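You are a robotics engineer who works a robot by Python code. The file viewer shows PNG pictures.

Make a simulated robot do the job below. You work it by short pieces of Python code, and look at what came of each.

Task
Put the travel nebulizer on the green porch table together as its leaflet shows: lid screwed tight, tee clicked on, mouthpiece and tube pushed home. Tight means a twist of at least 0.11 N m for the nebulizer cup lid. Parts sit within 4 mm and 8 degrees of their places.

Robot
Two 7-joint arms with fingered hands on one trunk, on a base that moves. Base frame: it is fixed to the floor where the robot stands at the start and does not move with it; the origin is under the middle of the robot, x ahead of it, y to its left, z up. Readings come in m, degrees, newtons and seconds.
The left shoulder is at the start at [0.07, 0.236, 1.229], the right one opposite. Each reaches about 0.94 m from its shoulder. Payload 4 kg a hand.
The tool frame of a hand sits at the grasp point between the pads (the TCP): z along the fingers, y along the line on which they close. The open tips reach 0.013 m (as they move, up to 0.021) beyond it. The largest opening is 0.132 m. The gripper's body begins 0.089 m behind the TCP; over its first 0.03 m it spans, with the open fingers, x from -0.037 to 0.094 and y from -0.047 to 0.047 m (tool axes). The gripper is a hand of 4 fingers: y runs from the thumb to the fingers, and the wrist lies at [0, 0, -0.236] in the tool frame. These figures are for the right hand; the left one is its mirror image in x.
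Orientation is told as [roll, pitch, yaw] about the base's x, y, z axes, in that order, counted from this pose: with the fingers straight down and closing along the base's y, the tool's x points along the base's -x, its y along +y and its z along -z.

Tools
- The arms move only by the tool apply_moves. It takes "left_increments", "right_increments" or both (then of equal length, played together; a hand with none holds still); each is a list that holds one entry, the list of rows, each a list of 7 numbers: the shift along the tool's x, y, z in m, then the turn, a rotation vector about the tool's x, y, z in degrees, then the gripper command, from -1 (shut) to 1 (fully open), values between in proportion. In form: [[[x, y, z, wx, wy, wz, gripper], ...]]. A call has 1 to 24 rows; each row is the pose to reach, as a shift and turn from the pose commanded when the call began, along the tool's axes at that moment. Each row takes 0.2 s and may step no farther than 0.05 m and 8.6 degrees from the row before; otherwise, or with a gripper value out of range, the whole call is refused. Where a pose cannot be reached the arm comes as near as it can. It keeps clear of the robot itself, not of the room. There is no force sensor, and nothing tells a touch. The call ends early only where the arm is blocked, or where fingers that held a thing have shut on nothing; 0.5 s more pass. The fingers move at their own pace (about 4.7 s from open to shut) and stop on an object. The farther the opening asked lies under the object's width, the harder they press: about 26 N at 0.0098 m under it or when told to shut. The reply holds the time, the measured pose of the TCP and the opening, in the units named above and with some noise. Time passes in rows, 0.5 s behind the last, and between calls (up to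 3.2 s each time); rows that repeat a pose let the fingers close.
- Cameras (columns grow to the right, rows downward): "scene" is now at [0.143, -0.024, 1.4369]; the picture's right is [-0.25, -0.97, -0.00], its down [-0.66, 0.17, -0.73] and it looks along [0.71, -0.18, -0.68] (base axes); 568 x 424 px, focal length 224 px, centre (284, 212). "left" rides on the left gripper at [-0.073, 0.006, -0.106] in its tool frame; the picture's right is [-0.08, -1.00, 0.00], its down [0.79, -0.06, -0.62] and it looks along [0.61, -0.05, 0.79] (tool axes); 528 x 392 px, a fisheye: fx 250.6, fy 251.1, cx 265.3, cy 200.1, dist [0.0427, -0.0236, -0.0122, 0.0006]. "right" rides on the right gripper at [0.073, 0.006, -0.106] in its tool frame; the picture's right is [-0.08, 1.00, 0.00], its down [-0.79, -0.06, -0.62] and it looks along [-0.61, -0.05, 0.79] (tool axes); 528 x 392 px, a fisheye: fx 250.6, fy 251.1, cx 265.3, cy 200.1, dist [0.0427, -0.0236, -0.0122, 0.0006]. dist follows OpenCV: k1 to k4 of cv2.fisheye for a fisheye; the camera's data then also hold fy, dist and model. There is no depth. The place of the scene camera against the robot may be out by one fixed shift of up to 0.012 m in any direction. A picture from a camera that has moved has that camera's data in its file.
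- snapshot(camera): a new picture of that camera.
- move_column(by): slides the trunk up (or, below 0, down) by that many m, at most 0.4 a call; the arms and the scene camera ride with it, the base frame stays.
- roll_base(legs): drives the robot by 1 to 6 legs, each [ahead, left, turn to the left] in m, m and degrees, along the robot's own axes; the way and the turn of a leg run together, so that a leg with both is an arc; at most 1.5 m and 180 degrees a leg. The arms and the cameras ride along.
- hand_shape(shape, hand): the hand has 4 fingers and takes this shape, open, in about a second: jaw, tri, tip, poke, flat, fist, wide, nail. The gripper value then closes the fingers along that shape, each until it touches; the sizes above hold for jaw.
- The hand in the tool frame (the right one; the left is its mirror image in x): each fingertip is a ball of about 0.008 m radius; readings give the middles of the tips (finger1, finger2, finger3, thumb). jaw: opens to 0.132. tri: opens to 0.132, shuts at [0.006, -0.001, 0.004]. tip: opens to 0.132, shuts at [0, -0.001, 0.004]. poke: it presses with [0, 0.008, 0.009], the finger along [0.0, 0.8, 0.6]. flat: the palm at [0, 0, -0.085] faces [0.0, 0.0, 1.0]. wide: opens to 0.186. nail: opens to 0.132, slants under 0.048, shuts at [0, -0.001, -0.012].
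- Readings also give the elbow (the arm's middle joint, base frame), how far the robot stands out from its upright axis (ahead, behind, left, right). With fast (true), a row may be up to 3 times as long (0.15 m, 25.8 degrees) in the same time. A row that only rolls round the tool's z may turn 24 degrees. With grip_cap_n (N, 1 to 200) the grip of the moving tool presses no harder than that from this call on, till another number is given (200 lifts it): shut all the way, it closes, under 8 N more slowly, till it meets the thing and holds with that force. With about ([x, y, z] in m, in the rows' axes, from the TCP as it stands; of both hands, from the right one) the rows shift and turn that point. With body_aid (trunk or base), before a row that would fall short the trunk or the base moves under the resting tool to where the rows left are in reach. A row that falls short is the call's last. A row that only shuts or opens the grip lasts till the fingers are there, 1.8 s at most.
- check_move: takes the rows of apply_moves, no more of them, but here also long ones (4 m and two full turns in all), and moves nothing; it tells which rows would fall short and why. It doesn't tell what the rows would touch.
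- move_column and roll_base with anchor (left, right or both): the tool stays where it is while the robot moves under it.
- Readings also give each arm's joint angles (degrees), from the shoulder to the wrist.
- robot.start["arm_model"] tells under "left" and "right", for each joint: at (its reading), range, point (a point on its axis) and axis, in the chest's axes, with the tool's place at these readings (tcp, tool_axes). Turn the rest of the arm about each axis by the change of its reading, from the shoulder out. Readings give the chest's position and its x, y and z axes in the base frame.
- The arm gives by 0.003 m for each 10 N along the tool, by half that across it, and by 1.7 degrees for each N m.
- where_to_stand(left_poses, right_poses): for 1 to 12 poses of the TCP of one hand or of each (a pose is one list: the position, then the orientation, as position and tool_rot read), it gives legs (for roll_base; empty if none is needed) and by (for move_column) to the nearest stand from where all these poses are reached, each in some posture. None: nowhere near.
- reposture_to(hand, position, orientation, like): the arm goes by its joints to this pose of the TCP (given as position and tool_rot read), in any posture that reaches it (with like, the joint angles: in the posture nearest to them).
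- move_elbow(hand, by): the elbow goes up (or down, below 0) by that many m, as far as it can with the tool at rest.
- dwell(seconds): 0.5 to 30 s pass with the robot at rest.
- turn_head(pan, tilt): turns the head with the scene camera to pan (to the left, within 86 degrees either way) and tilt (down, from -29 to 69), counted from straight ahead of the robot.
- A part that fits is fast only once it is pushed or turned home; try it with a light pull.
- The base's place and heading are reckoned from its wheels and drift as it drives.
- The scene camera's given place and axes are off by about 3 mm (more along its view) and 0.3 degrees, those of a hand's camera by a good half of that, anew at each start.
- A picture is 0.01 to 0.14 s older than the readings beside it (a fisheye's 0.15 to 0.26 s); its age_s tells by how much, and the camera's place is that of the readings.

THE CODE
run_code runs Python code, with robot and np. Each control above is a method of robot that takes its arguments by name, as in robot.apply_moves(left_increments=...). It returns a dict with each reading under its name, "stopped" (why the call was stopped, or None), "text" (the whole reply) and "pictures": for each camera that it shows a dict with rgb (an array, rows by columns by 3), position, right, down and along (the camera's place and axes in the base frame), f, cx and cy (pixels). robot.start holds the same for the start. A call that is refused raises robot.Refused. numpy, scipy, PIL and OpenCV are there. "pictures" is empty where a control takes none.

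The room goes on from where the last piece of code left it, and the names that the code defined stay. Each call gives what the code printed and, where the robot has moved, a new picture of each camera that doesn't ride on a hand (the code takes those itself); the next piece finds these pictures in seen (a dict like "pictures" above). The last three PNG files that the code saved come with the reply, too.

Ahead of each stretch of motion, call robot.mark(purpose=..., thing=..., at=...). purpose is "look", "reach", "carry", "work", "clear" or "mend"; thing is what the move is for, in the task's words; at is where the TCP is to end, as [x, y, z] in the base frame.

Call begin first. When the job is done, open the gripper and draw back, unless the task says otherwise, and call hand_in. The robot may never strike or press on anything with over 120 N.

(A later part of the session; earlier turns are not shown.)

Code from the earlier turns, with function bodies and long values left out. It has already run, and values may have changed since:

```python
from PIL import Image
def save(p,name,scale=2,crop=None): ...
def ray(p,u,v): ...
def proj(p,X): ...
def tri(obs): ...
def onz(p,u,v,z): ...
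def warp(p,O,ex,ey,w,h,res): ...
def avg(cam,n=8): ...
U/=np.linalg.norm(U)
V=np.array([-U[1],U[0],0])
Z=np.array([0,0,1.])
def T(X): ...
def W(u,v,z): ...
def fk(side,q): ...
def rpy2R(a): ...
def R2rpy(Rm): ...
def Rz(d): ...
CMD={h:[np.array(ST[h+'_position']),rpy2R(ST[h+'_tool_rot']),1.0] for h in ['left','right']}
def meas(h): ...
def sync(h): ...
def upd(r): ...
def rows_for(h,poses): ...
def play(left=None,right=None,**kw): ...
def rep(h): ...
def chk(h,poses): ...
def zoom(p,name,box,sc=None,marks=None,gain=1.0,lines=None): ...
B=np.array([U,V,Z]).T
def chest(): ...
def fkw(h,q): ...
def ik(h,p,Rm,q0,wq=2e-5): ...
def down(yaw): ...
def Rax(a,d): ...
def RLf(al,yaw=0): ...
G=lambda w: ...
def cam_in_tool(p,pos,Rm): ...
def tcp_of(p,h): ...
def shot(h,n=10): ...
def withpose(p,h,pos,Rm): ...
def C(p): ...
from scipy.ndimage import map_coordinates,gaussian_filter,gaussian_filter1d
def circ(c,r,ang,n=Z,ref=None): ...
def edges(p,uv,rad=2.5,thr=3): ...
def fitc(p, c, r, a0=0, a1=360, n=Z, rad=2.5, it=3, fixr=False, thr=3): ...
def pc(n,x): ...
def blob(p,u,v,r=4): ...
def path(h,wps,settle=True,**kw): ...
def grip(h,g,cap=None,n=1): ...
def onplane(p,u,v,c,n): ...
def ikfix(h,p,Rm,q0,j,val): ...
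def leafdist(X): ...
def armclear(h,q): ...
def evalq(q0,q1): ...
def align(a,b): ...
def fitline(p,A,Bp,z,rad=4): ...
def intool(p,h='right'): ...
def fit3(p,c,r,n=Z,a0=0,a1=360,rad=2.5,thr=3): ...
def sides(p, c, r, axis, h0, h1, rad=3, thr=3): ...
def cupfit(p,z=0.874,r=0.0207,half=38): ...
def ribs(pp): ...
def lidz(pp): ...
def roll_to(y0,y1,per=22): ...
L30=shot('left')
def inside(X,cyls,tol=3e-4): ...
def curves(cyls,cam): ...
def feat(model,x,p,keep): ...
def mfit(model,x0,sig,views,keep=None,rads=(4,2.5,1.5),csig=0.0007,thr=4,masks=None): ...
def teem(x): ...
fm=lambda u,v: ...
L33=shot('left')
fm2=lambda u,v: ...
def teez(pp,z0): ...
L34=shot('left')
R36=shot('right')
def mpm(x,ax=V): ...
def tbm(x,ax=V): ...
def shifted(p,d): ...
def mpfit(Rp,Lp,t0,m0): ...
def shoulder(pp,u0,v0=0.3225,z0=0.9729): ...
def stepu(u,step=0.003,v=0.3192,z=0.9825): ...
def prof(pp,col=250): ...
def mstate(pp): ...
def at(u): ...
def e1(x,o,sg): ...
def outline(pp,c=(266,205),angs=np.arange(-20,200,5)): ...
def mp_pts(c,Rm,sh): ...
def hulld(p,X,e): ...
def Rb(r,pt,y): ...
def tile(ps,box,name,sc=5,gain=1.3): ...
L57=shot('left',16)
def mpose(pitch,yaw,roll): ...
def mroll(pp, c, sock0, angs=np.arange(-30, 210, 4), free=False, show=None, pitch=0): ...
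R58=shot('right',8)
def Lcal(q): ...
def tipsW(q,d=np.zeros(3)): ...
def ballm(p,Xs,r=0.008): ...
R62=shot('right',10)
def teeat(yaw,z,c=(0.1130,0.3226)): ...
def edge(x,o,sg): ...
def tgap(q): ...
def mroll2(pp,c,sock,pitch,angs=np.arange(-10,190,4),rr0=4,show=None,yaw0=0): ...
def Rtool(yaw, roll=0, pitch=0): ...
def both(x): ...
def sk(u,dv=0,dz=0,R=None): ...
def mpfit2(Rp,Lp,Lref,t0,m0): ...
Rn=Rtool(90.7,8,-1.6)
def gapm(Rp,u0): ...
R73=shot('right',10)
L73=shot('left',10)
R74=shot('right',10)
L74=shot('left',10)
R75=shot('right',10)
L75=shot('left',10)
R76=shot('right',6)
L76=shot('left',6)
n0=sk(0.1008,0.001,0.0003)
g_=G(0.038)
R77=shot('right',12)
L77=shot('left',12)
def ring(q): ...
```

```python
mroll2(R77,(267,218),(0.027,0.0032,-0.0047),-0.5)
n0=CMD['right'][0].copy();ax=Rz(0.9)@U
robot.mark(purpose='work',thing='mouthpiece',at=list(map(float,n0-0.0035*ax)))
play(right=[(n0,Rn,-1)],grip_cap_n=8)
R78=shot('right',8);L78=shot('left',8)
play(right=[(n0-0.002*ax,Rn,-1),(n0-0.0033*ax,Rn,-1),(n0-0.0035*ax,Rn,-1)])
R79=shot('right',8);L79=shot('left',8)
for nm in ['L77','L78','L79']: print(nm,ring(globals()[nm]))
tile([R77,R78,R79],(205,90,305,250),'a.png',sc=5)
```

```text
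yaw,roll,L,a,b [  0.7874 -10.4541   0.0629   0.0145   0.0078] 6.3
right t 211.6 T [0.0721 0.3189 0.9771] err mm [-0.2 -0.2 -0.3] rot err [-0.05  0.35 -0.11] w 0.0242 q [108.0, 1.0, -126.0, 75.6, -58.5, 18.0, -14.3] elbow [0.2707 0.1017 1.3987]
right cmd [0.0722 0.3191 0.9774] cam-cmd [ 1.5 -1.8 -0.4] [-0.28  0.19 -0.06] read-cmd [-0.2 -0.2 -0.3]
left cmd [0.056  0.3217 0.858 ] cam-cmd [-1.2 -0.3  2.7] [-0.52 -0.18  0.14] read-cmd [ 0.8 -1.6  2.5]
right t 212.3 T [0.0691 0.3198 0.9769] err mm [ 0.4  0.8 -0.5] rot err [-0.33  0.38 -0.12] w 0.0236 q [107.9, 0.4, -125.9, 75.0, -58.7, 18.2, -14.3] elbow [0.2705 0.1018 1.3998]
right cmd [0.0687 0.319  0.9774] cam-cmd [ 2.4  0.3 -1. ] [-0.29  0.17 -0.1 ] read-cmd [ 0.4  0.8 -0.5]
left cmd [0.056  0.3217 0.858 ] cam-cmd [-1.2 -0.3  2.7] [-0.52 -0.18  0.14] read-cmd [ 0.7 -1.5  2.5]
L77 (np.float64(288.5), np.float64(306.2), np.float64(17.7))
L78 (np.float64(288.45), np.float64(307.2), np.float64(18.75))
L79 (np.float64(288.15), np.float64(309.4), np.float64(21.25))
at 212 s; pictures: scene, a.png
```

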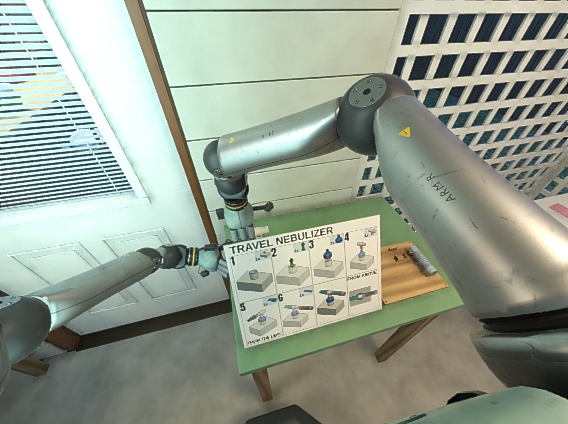

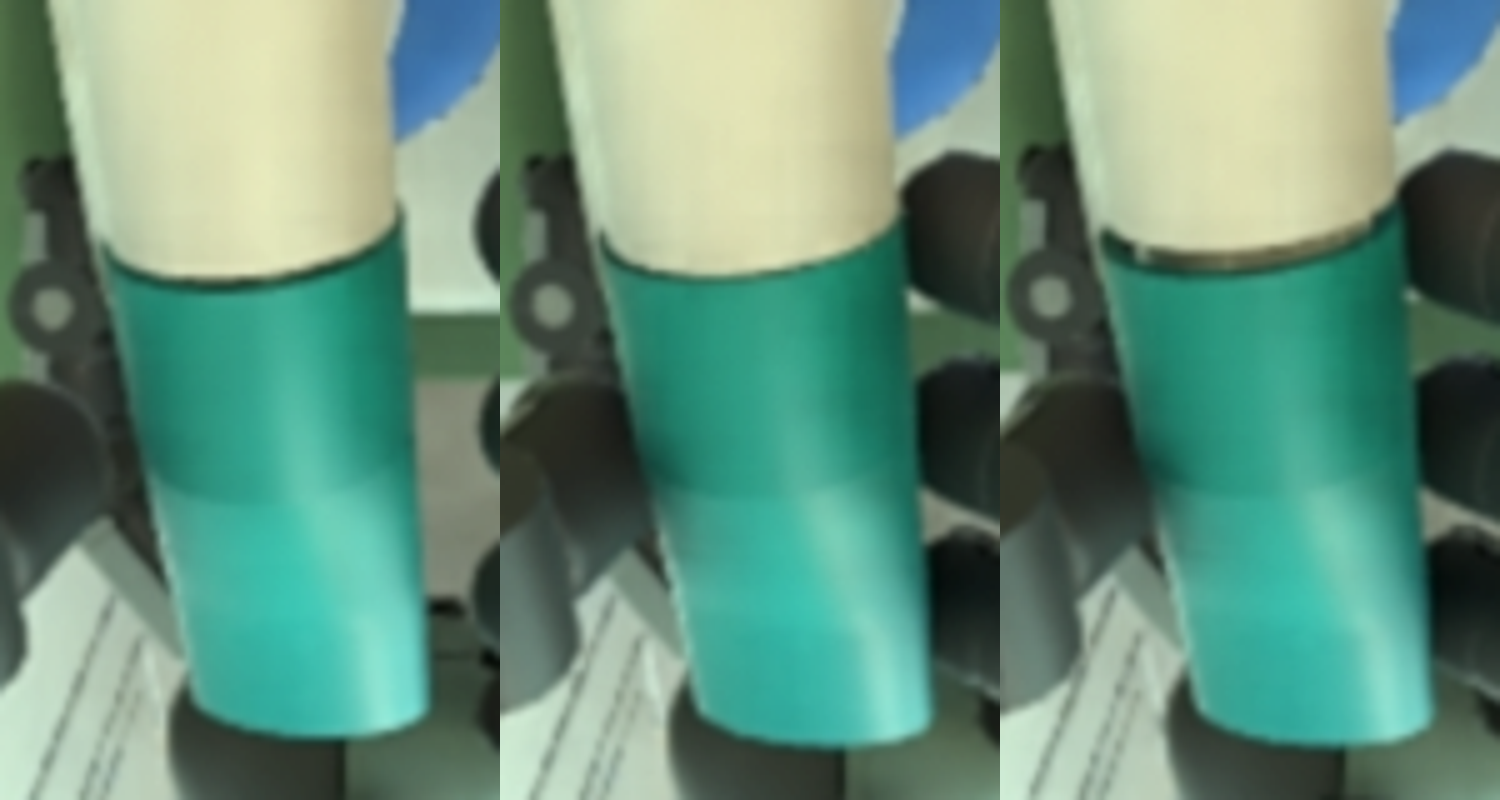

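```python
Rn=Rtool(90.7,10,-1.9)
offS=np.array([0.0275,-0.0032,0.0048])
Lc=CMD['left'][0].copy();RL_=CMD['left'][1].copy();gl=CMD['left'][2]
us=[0.100,0.104,0.108,0.111,0.1125,0.113]
robot.mark(purpose='work',thing='mouthpiece',at=list(map(float,sk(0.113,0.001)[0])))
play(right=[sk(u,0.001,0.0003) for u in us],left=[(Lc-d*Z-0.5*d*U,RL_,gl) for d in (0.001,0.003,0.005,0.006,0.0065,0.0066)],grip_cap_n=30)
R80=shot('right',8);L80=shot('left',8);print(tgap(L80),ring(L80))
tile([R78,R80],(205,90,305,250),'a.png',sc=5)
zoom(L80,'l.png',(0,0,528,392),sc=2)
```

```text
left t 213.6 T [0.0564 0.3202 0.86  ] err mm [ 3.7 -1.5  8.6] rot err [-0.82 -0.11  0.05] w 0.103 q [62.4, 23.9, -101.7, 50.9, -9.6, 52.9, -39.3] elbow [-0.2946  0.0543  1.1531]
right t 213.6 T [0.0761 0.3187 0.9782] err mm [-9.3 -0.4  1.1] rot err [0.09 0.47 0.39] w 0.0237 q [108.5, 2.5, -125.8, 78.6, -57.7, 14.9, -13.5] elbow [0.2774 0.1014 1.4   ]
right cmd [0.0854 0.3192 0.9771] cam-cmd [-8.4 -1.8 -0.2] [-0.39  0.43  0.43] read-cmd [-9.3 -0.4  1.1]
left cmd [0.0527 0.3217 0.8514] cam-cmd [ 1.5 -0.6  9.5] [-0.4  -0.79  0.05] read-cmd [ 3.7 -1.5  8.6]
('stem edge', np.float64(268.55), 'bar edge', np.float64(287.7)) (np.float64(287.8), np.float64(307.15), np.float64(19.35))
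at 214 s; pictures: scene, a.png, l.png
```

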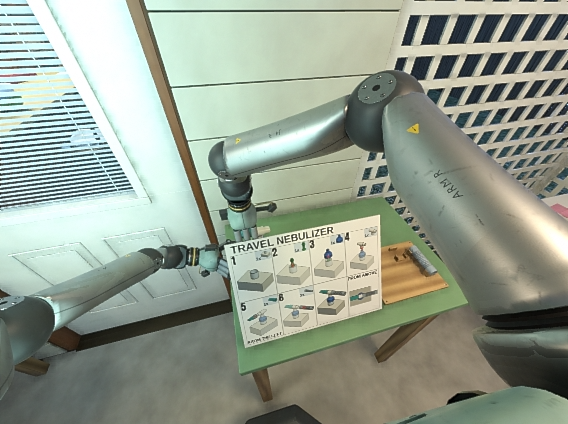

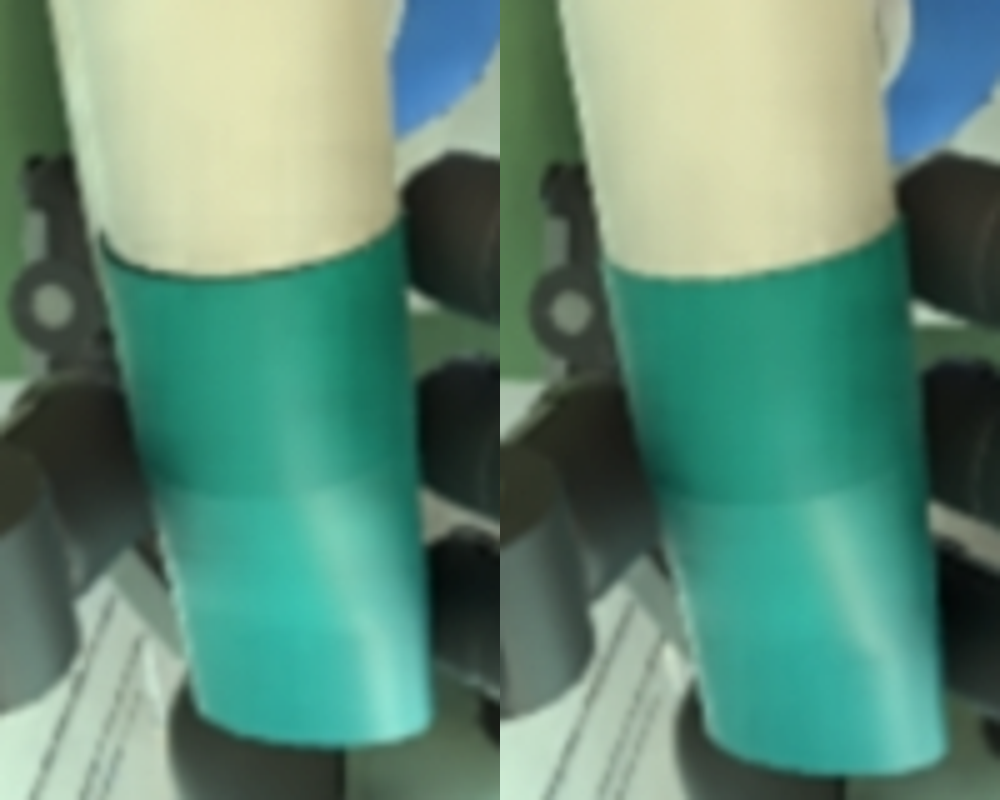

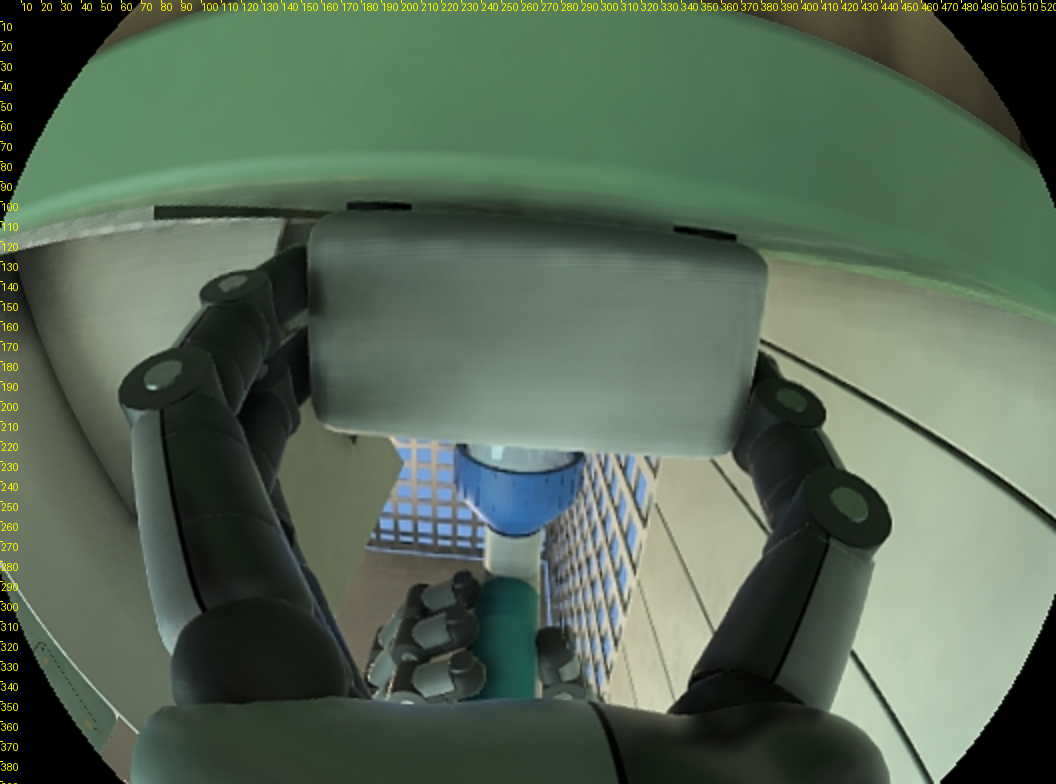

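```python
n0=sk(0.1008,0.0012,0.0002);g_=G(0.040)
robot.mark(purpose='clear',thing='mouthpiece',at=list(map(float,n0[0])))
play(right=[sk(0.107,0.0012),sk(0.1015,0.0012),n0],left=[(Lc-d*Z-0.001*U,RL_,gl) for d in (0.004,0.0,-0.002)])
R81=shot('right',8);L81=shot('left',8);print(tgap(L81),ring(L81))
tile([R78,R80,R81],(205,20,305,250),'a.png',sc=4)
tile([L78,L80,L81],(210,255,300,350),'b.png',sc=6)
for q in (R75,R77,R80,R81): print(gapm(q,T(q['cmd'][0])[0]+0.042))
```

```text
left t 214.6 T [0.0567 0.3202 0.8607] err mm [ 1.7 -1.5  0.7] rot err [-0.49  0.43  0.18] w 0.103 q [62.9, 24.9, -101.7, 52.7, -10.1, 51.7, -39.2] elbow [-0.3001  0.0553  1.1516]
right t 214.6 T [0.0734 0.3202 0.9772] err mm [0.1 1.  0.2] rot err [-0.42  0.31 -0.12] w 0.0236 q [108.3, 1.3, -125.7, 77.5, -58.7, 15.2, -13.1] elbow [0.2732 0.1009 1.3998]
right cmd [0.0732 0.3192 0.977 ] cam-cmd [ 3.8 -0.1 -1.1] [-0.41 -0.16 -0.06] read-cmd [0.1 1.  0.2]
left cmd [0.055  0.3217 0.86  ] cam-cmd [-0.2 -0.5  2.2] [-0.84 -0.06  0.23] read-cmd [ 1.7 -1.5  0.7]
('stem edge', np.float64(269.2), 'bar edge', np.float64(288.7)) (np.float64(288.8), np.float64(307.7), np.float64(18.9))
n [137] med px 0.28 cam shifts mm [[0.0, -0.0, 0.0]]
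[ 0.1187  0.3239  0.9728  0.0005  0.0001  0.9386 -0.0001  1.9999  1.4534
  0.001 ]
n [151] med px 0.33 cam shifts mm [[0.0, -0.0, 0.0]]
[0.1129 0.3237 0.9732 0.0007 0.     1.189  0.0008 4.6905 0.7674 0.0003]
n [156] med px 0.31 cam shifts mm [[0.0, -0.0, -0.0]]
[0.1265 0.3245 0.9747 0.     0.0001 3.4591 0.0005 4.1488 1.126  0.0004]
n [153] med px 0.28 cam shifts mm [[0.0, -0.0, -0.0]]
[ 0.1149  0.3241  0.9753 -0.0001  0.0001  3.8169  0.0005  4.0654  0.7095
  0.0005]
at 215 s; pictures: scene, a.png, b.png
```

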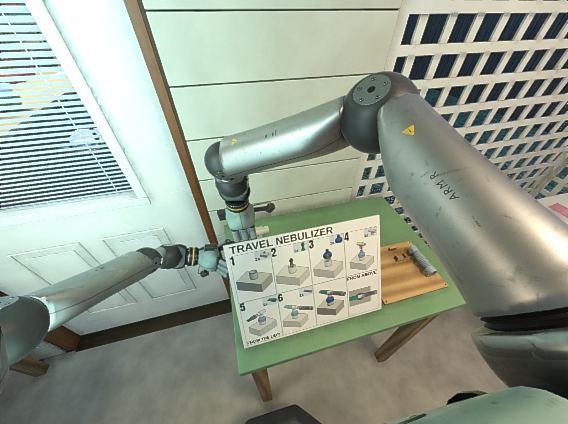

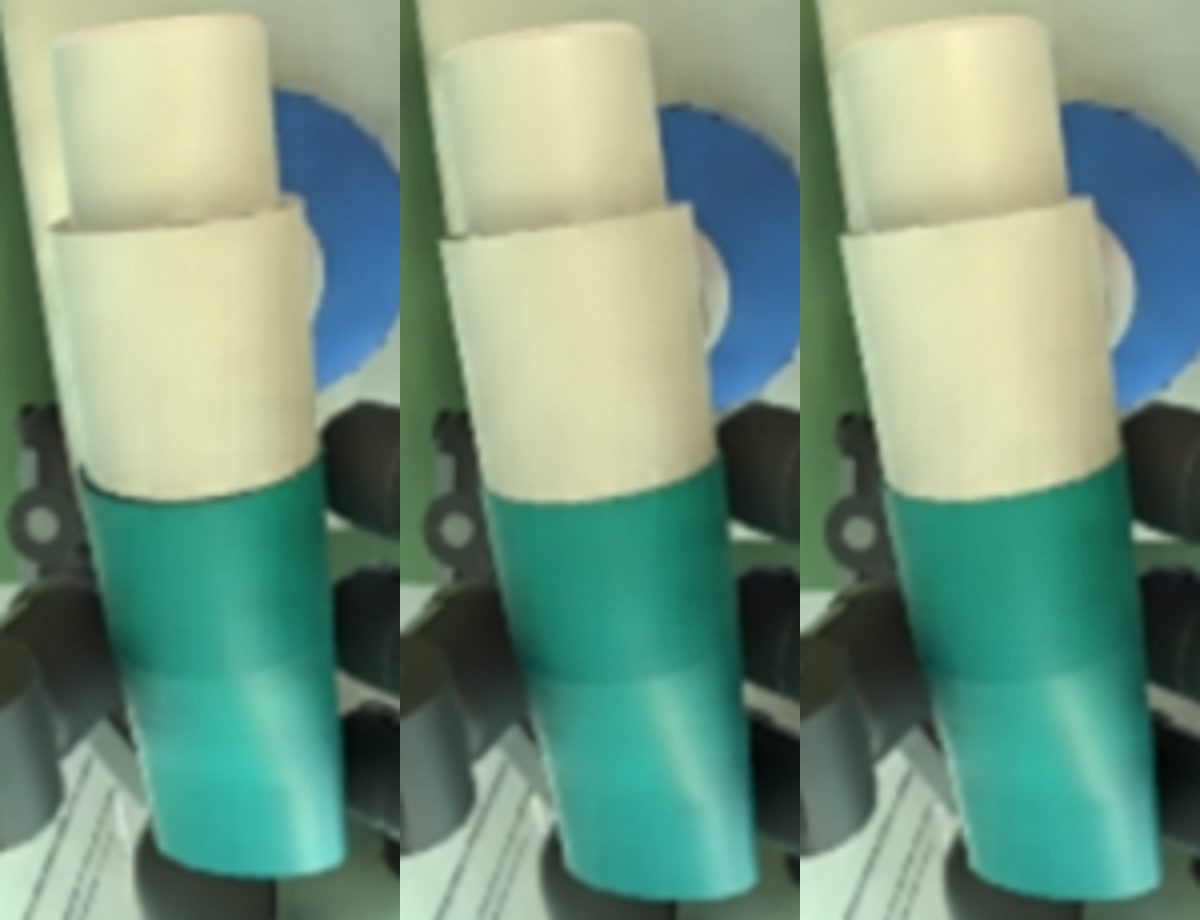

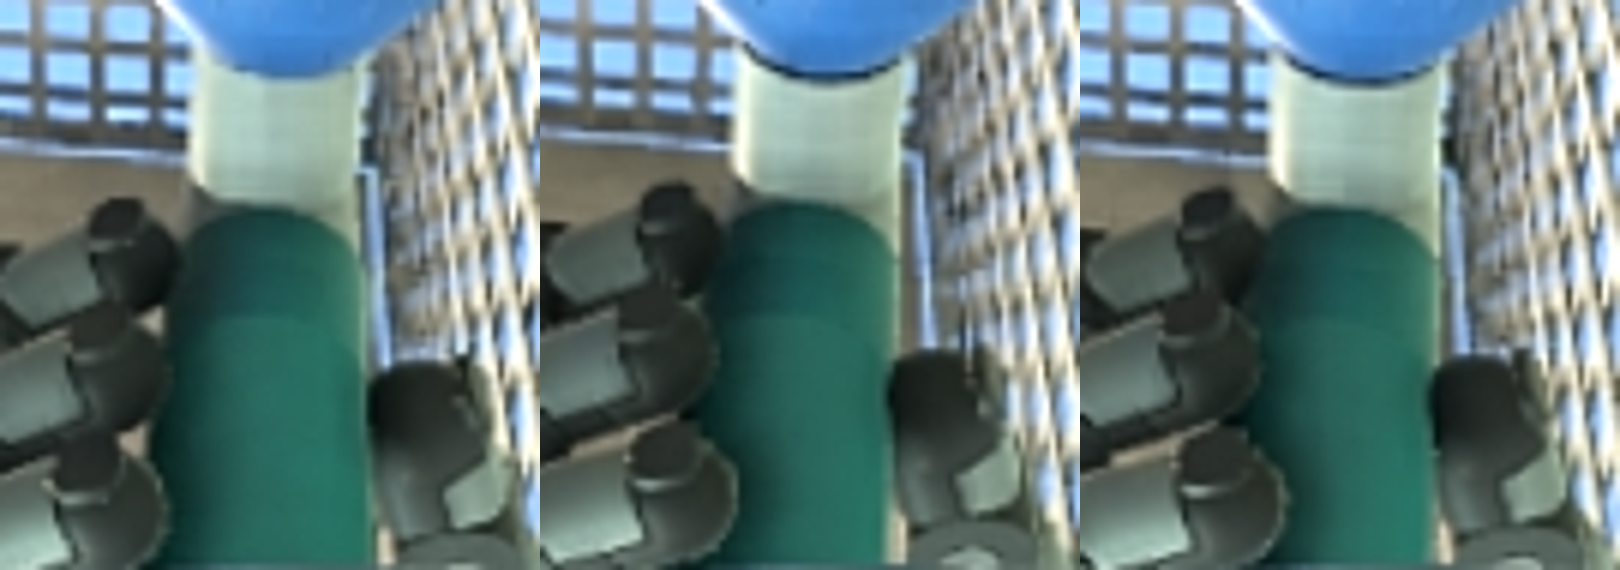

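```python
n0=CMD['right'][0].copy();g_=G(0.039)
play(right=[(n0,Rn,g_)])
R82=shot('right',8);L82=shot('left',8);print(tgap(L82),ring(L82))
Rt=down(93.5);Pt=W(0.1160,0.3232,0.9752)-Rt@np.array([0,-0.0024,0.0050])
robot.mark(purpose='mend',thing='tee',at=list(map(float,Pt)))
play(right=path('right',[(Pt,Rt,G(0.036))],step=0.016,rstep=5))
R83=shot('right',10);L83=shot('left',10);print(tgap(L83),ring(L83))
x,vs=mfit(both,[0.114,0.3233,0.975,0,-0.5,3.8,0.001,0,0,0.0],[.004,.002,.003,1,2,4,.002,1,1.5,.0003],[C(R83)],None,csig=1e-5,rads=(6,3,2,1.2),thr=3);print(x.round(4))
zoom(vs[0][0],'a.png',(180,70,340,290),gain=1.1,marks=np.vstack([vs[0][1],ballm(C(R83),tipsW(R83))]))
zoom(Lcal(L83),'b.png',(200,255,310,350),gain=1.4,marks=ballm(Lcal(L83),tipsW(R83)))
tile([R77,R81,R82],(205,90,305,250),'c.png',sc=5)
```

```text
right t 216.0 T [0.0728 0.3203 0.9771] err mm [-0.4  1.1  0.1] rot err [-0.42  0.31 -0.02] w 0.0392 q [108.3, 1.4, -125.7, 77.6, -58.6, 15.1, -13.1] elbow [0.2732 0.1009 1.3998]
right cmd [0.0732 0.3192 0.977 ] cam-cmd [ 3.3  0.1 -1.2] [-0.42 -0.1   0.01] read-cmd [-0.4  1.1  0.1]
left cmd [0.055  0.3217 0.86  ] cam-cmd [ 0.2 -0.7  2.6] [-0.65 -0.25  0.13] read-cmd [ 1.7 -1.5  0.9]
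('stem edge', np.float64(267.5), 'bar edge', np.float64(288.4)) (np.float64(288.5), np.float64(306.0), np.float64(17.5))
right t 217.2 T [0.116  0.3209 0.9796] err mm [-0.1  0.1 -0.6] rot err [-0.07  0.07  0.17] w 0.0364 q [107.9, 4.6, -128.3, 71.5, -59.6, 27.9, -25.2] elbow [0.2943 0.1046 1.3988]
right cmd [0.1161 0.3208 0.9802] cam-cmd [ 1.6 -0.1 -0.4] [-0.03  0.07  0.16] read-cmd [-0.1  0.1 -0.6]
left cmd [0.055  0.3217 0.86  ] cam-cmd [ 0.2 -0.7  2.7] [-0.65 -0.24  0.14] read-cmd [ 1.7 -1.5  0.9]
('stem edge', np.float64(267.5), 'bar edge', np.float64(288.25)) (np.float64(288.35), np.float64(306.1), np.float64(17.75))
n [167] med px 0.30 cam shifts mm [[-0.0, 0.0, 0.0]]
[ 0.1152  0.3233  0.9733  0.0915 -0.4221  3.4841  0.0006  4.3764  0.286
  0.0002]
at 217 s; pictures: scene, a.png, b.png, c.png
```

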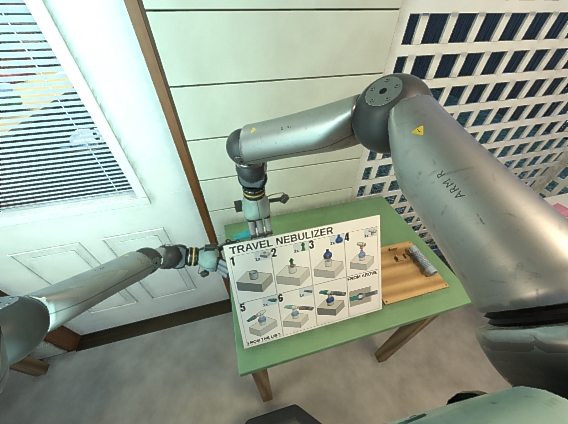

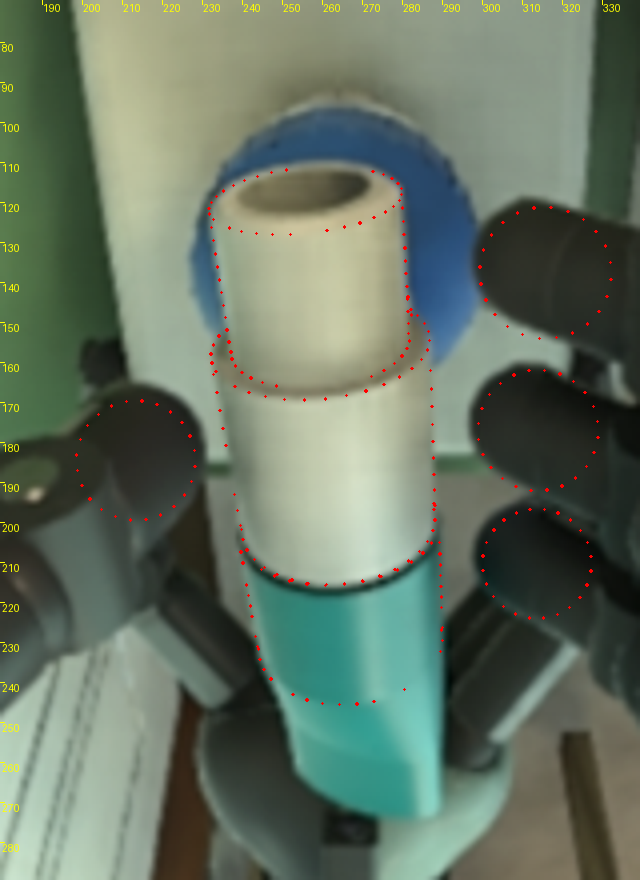

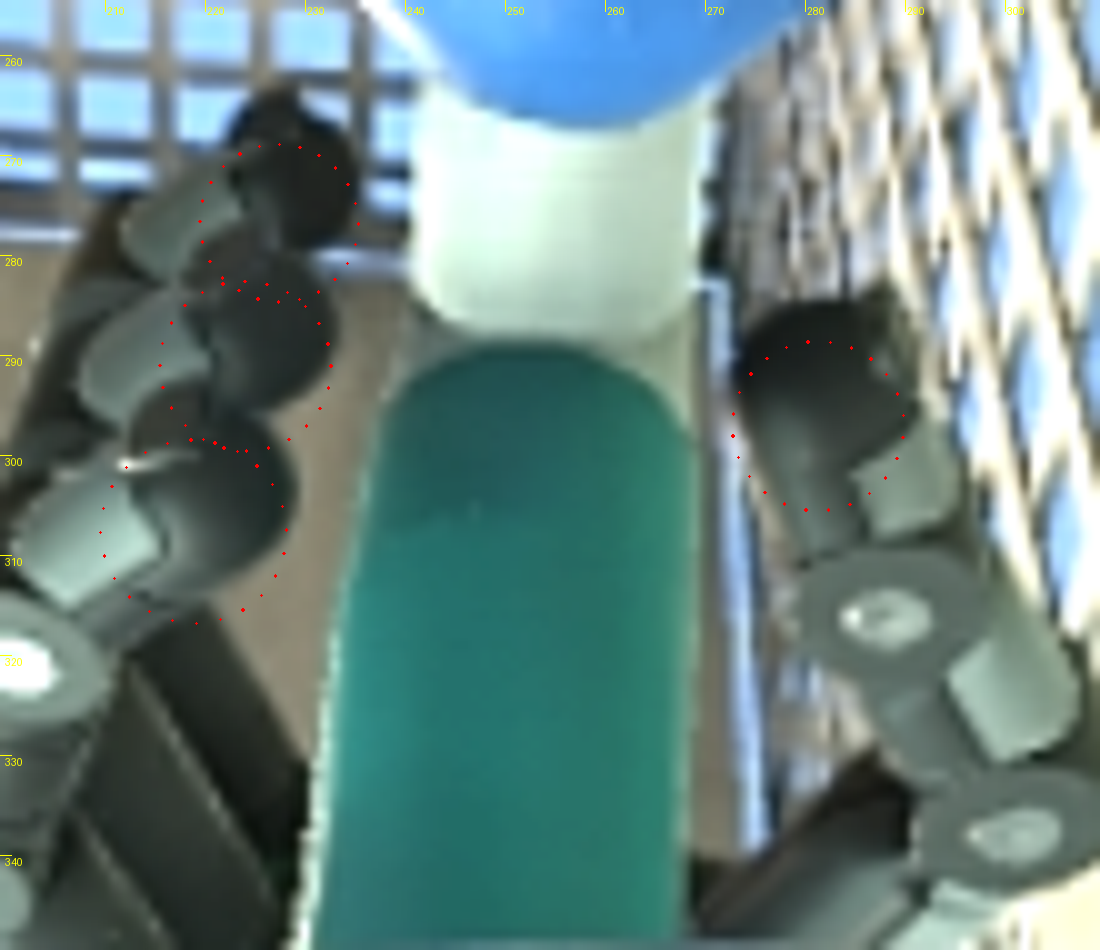

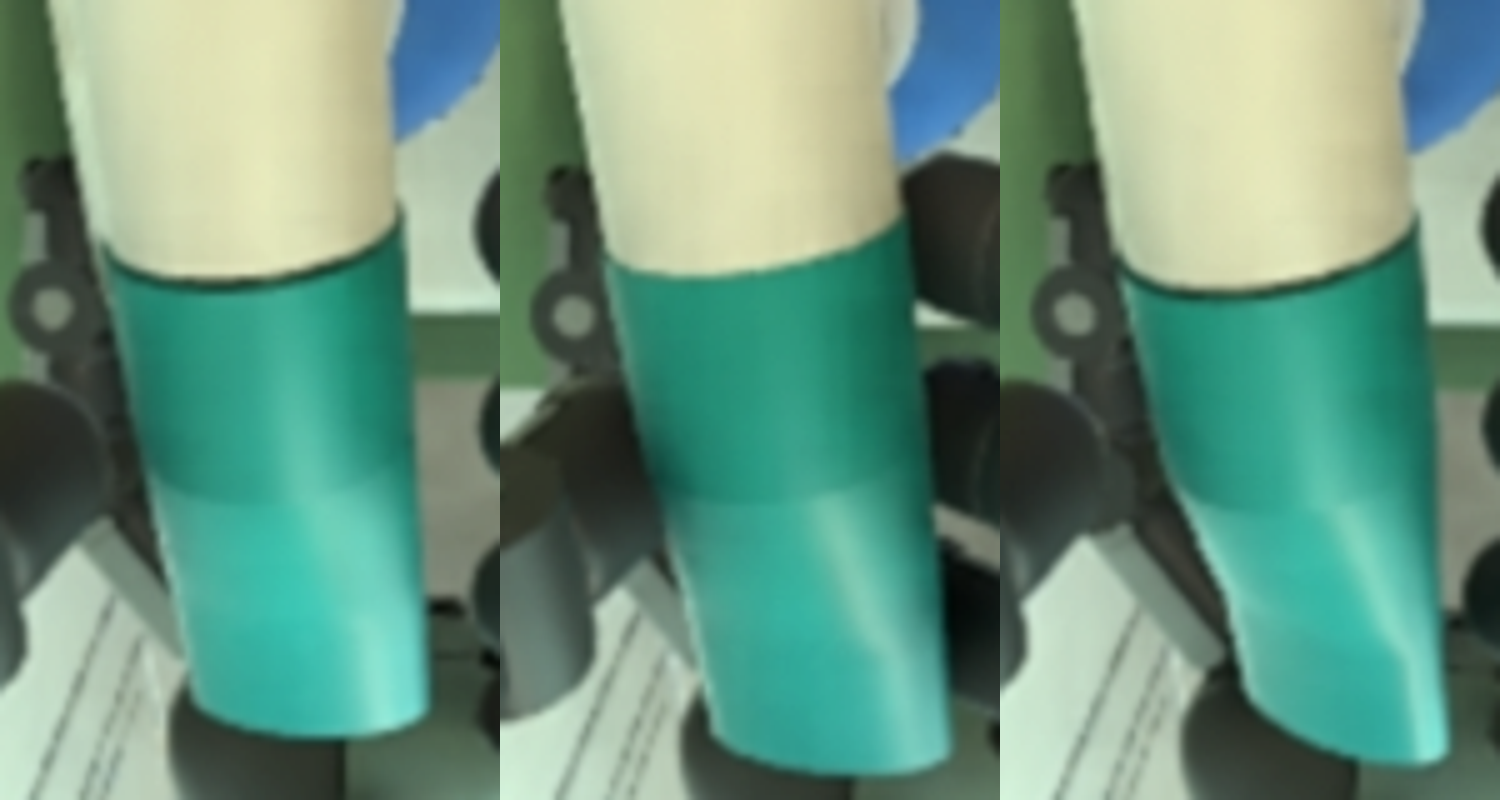

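```python
L83=shot('left',30)
names=['L29','L37','L57','L61','L70','L77','L83']
ims=[]
for nm in names:
    a=globals()[nm]['rgb'][236:258,224:294].astype(float)
    ims.append(np.array(Image.fromarray(np.clip(a*1.2,0,255).astype(np.uint8)).resize((70*12,22*6),Image.BICUBIC)))
Image.fromarray(np.vstack(ims)).save('a.png')
def lidpolar(q,c0):
    p=C(q);c=W(c0[0],c0[1],c0[2]);t=np.radians(np.arange(0,360,.5));rr=np.arange(0.021,0.029,0.0001)
    X=c+rr[:,None,None]*(np.cos(t)[None,:,None]*U+np.sin(t)[None,:,None]*V);uv=proj(p,X)
    return np.stack([map_coordinates(p['rgb'][...,k].astype(float),[uv[...,1],uv[...,0]],order=3) for k in range(3)],-1)
R83=shot('right',30)
Image.fromarray(np.clip(np.vstack([lidpolar(q,c) for q,c in [(R36,(0.115,0.3225,0.922)),(R62,(0.1147,0.3233,0.922)),(R83,(0.1152,0.3233,0.922))]])*1.3,0,255).astype(np.uint8)).resize((1440,720)).save('b.png')
```

```text
left cmd [0.055  0.3217 0.86  ] cam-cmd [ 0.2 -0.7  2.7] [-0.65 -0.24  0.14] read-cmd [ 1.7 -1.5  0.9]
right cmd [0.1161 0.3208 0.9802] cam-cmd [ 1.6 -0.1 -0.4] [-0.03  0.07  0.16] read-cmd [-0.1  0.1 -0.6]
at 217 s; pictures: a.png, b.png
```

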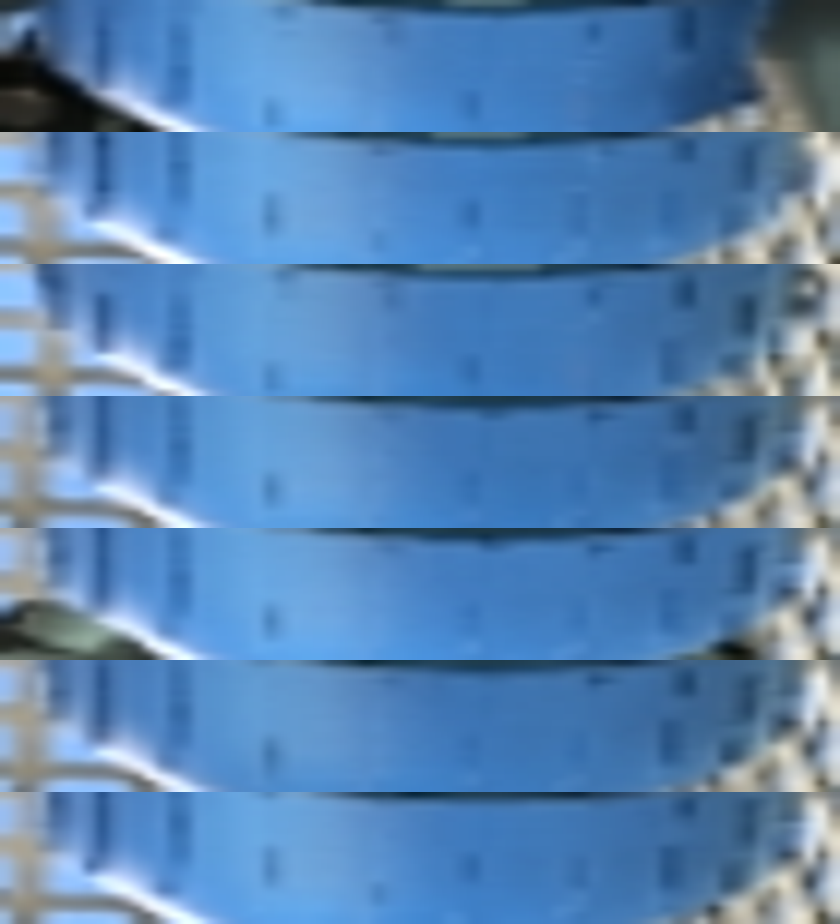

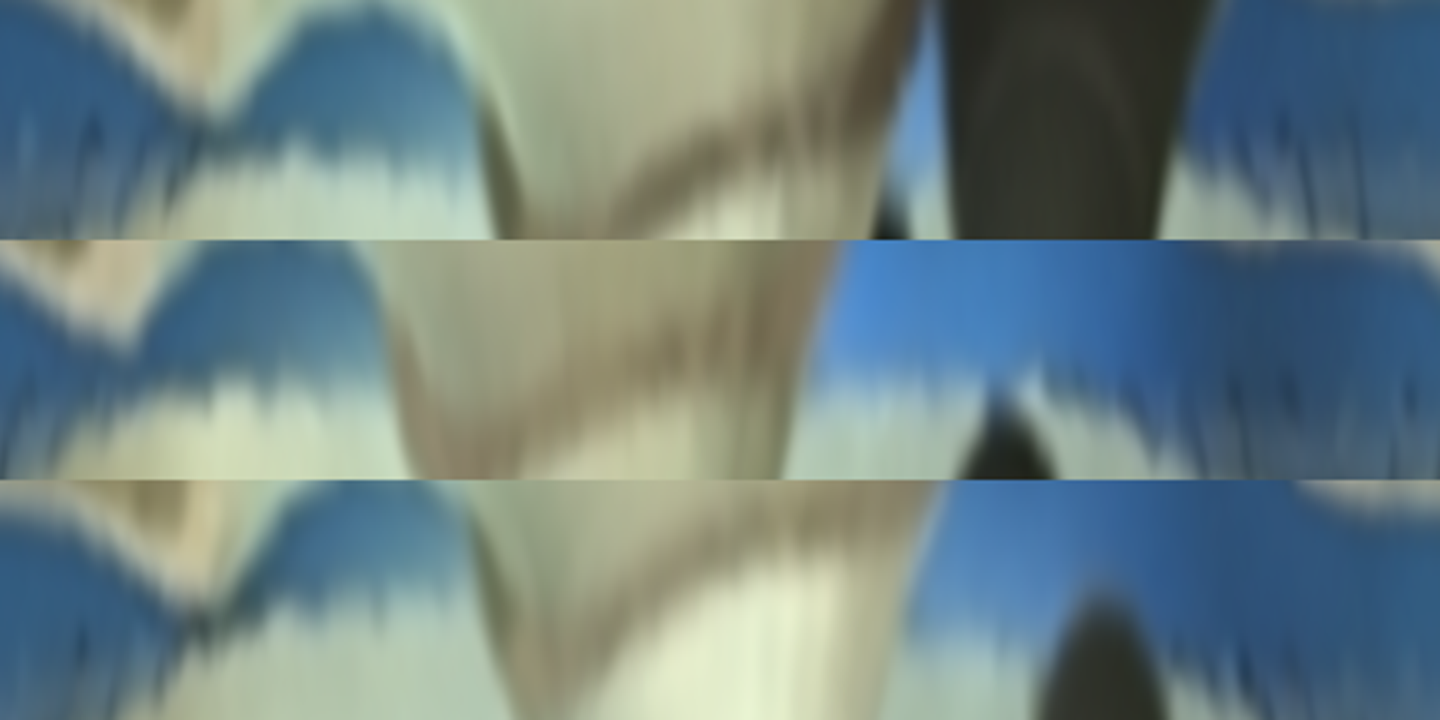

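```python
offT=np.array([-0.0005,-0.0025,0.0052]);cT=(0.1150,0.3233)
robot.mark(purpose='work',thing='tee',at=list(map(float,teeat(91.1,0.9733,cT)[0])))
play(right=[teeat(93.5,0.9733,cT)[:2]+(G(0.032),),teeat(93.5,0.9733,cT)],grip_cap_n=18)
play(right=[teeat(91.1,0.9728,cT),teeat(91.1,0.9695,cT),teeat(91.1,0.9683,cT)])
L84=shot('left',6);print(tgap(L84))
play(right=[teeat(91.1,0.9735,cT),teeat(91.1,0.9762,cT),teeat(91.1,0.9765,cT)])
R85=shot('right',8);L85=shot('left',8);print(tgap(L85))
x,vs=mfit(both,[0.115,0.3233,0.976,0,0,1.1,0.001,0,0,0.0],[.004,.002,.003,1,2,4,.002,1,1.5,.0003],[C(R85)],None,csig=1e-5,rads=(6,3,2,1.2),thr=3);print(x.round(4))
tile([R83,R85],(205,90,305,290),'a.png',sc=5)
tile([L83,L84,L85],(210,255,300,350),'b.png',sc=6)
```

```text
right t 219.3 T [0.1157 0.3211 0.9778] err mm [ 0.1  0.3 -0.7] rot err [-0.14  0.01  0.17] w 0.0233 q [107.7, 4.5, -128.4, 71.3, -59.5, 27.8, -25.2] elbow [0.2944 0.1042 1.397 ]
right t 220.3 T [0.1154 0.3207 0.9772] err mm [-0.2 -0.1  3.7] rot err [-0.05  0.22  0.17] w 0.0236 q [107.1, 4.3, -128.0, 70.3, -60.1, 27.9, -23.5] elbow [0.2917 0.1061 1.3938]
left cmd [0.055  0.3217 0.86  ] cam-cmd [ 0.2 -0.6  2.7] [-0.64 -0.24  0.1 ] read-cmd [ 1.7 -1.5  0.9]
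('stem edge', np.float64(267.45), 'bar edge', np.float64(288.3))
right t 221.4 T [0.1153 0.323  0.9802] err mm [-0.3  2.2 -1.5] rot err [-0.05  0.22 -0.03] w 0.0234 q [107.6, 4.4, -127.8, 70.6, -60.5, 28.1, -23.3] elbow [0.2923 0.1065 1.3979]
right cmd [0.1155 0.3208 0.9817] cam-cmd [ 1.6  1.8 -1. ] [-0.1  -0.02 -0.12] read-cmd [-0.3  2.2 -1.5]
left cmd [0.055  0.3217 0.86  ] cam-cmd [-0.1 -0.3  1.3] [-0.58 -0.09 -0.02] read-cmd [-0.1 -0.8  3.2]
('stem edge', np.float64(270.2), 'bar edge', np.float64(290.45))
n [167] med px 0.27 cam shifts mm [[0.0, 0.0, -0.0]]
[ 0.1125  0.3233  0.9774  0.3501 -0.2296  1.8748  0.0007  5.331  -0.5078
  0.0002]
at 221 s; pictures: scene, a.png, b.png
```

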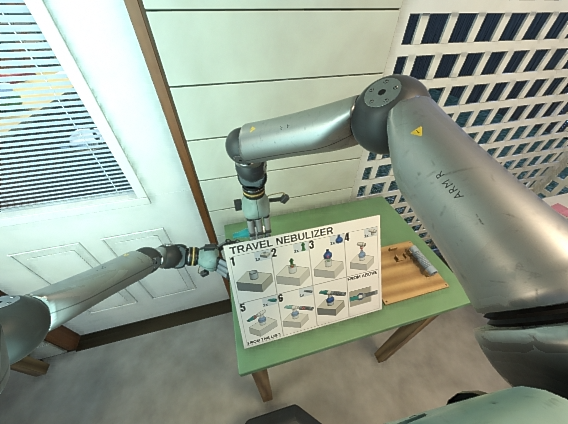

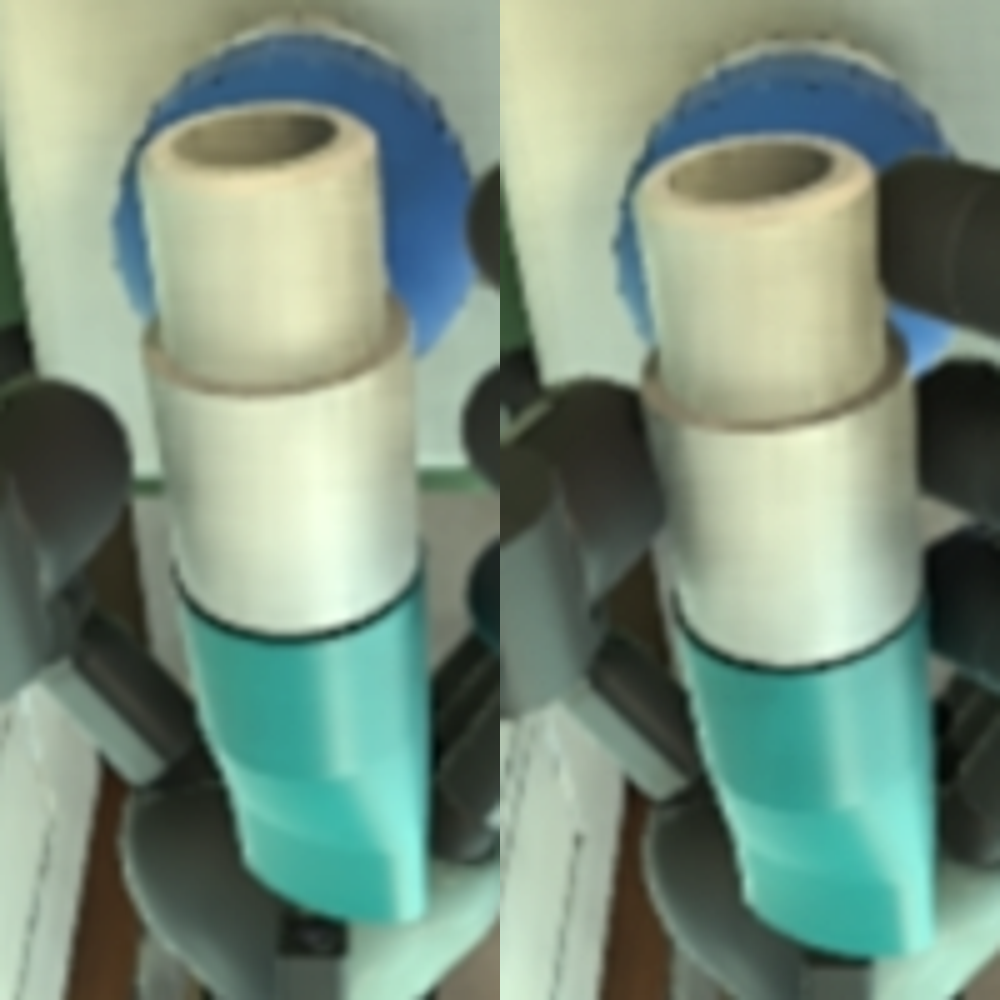

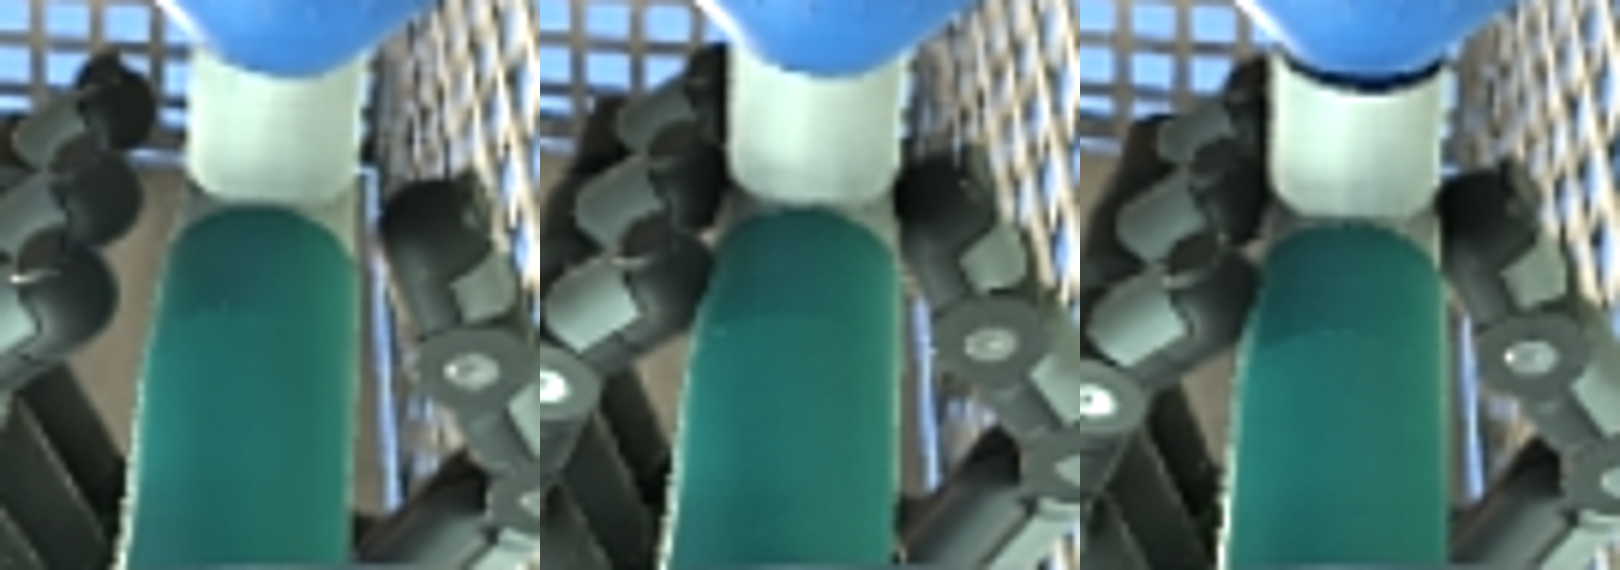

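```python
tile([L30,L33,L34],(220,240,300,330),'c.png',sc=6,gain=1.0)
cT=(0.1160,0.3240)
robot.mark(purpose='mend',thing='tee',at=list(map(float,teeat(90.5,0.997,cT)[0])))
play(right=[teeat(91.0,0.981,cT),teeat(90.8,0.989,cT),teeat(90.5,0.9965,cT),teeat(90.5,0.997,cT)])
R86=shot('right',10);L86=shot('left',10)
x,vs=mfit(both,[0.1135,0.324,0.998,0,0,1.1,0.001,0,0,0.0],[.004,.002,.003,1,2,4,.002,1,1.5,.0003],[C(R86)],None,csig=1e-5,rads=(6,3,2,1.2),thr=3);print(x.round(4))
tile([R85,R86],(205,70,305,290),'a.png',sc=4)
tile([L84,L86],(210,240,300,350),'b.png',sc=8,gain=1.0)
```

```text
right t 223.2 T [0.1157 0.3229 1.002 ] err mm [-0.8  1.4 -0.2] rot err [-0.27  0.17  0.07] w 0.0235 q [109.6, 4.8, -127.0, 71.1, -62.1, 29.5, -23.4] elbow [0.2937 0.1003 1.4136]
right cmd [0.1165 0.3215 1.0022] cam-cmd [ 1.4  0.6 -1.2] [-0.25  0.02  0.13] read-cmd [-0.8  1.4 -0.2]
left cmd [0.055  0.3217 0.86  ] cam-cmd [-0.2 -0.4  1.2] [-0.58 -0.11 -0.  ] read-cmd [-0.1 -0.9  3.2]
n [171] med px 0.29 cam shifts mm [[0.0, -0.0, 0.0]]
[ 0.113   0.3243  0.9977 -0.8385  1.0423  0.8856  0.0002  4.7902  0.0515
  0.0004]
at 223 s; pictures: scene, c.png, a.png, b.png
```

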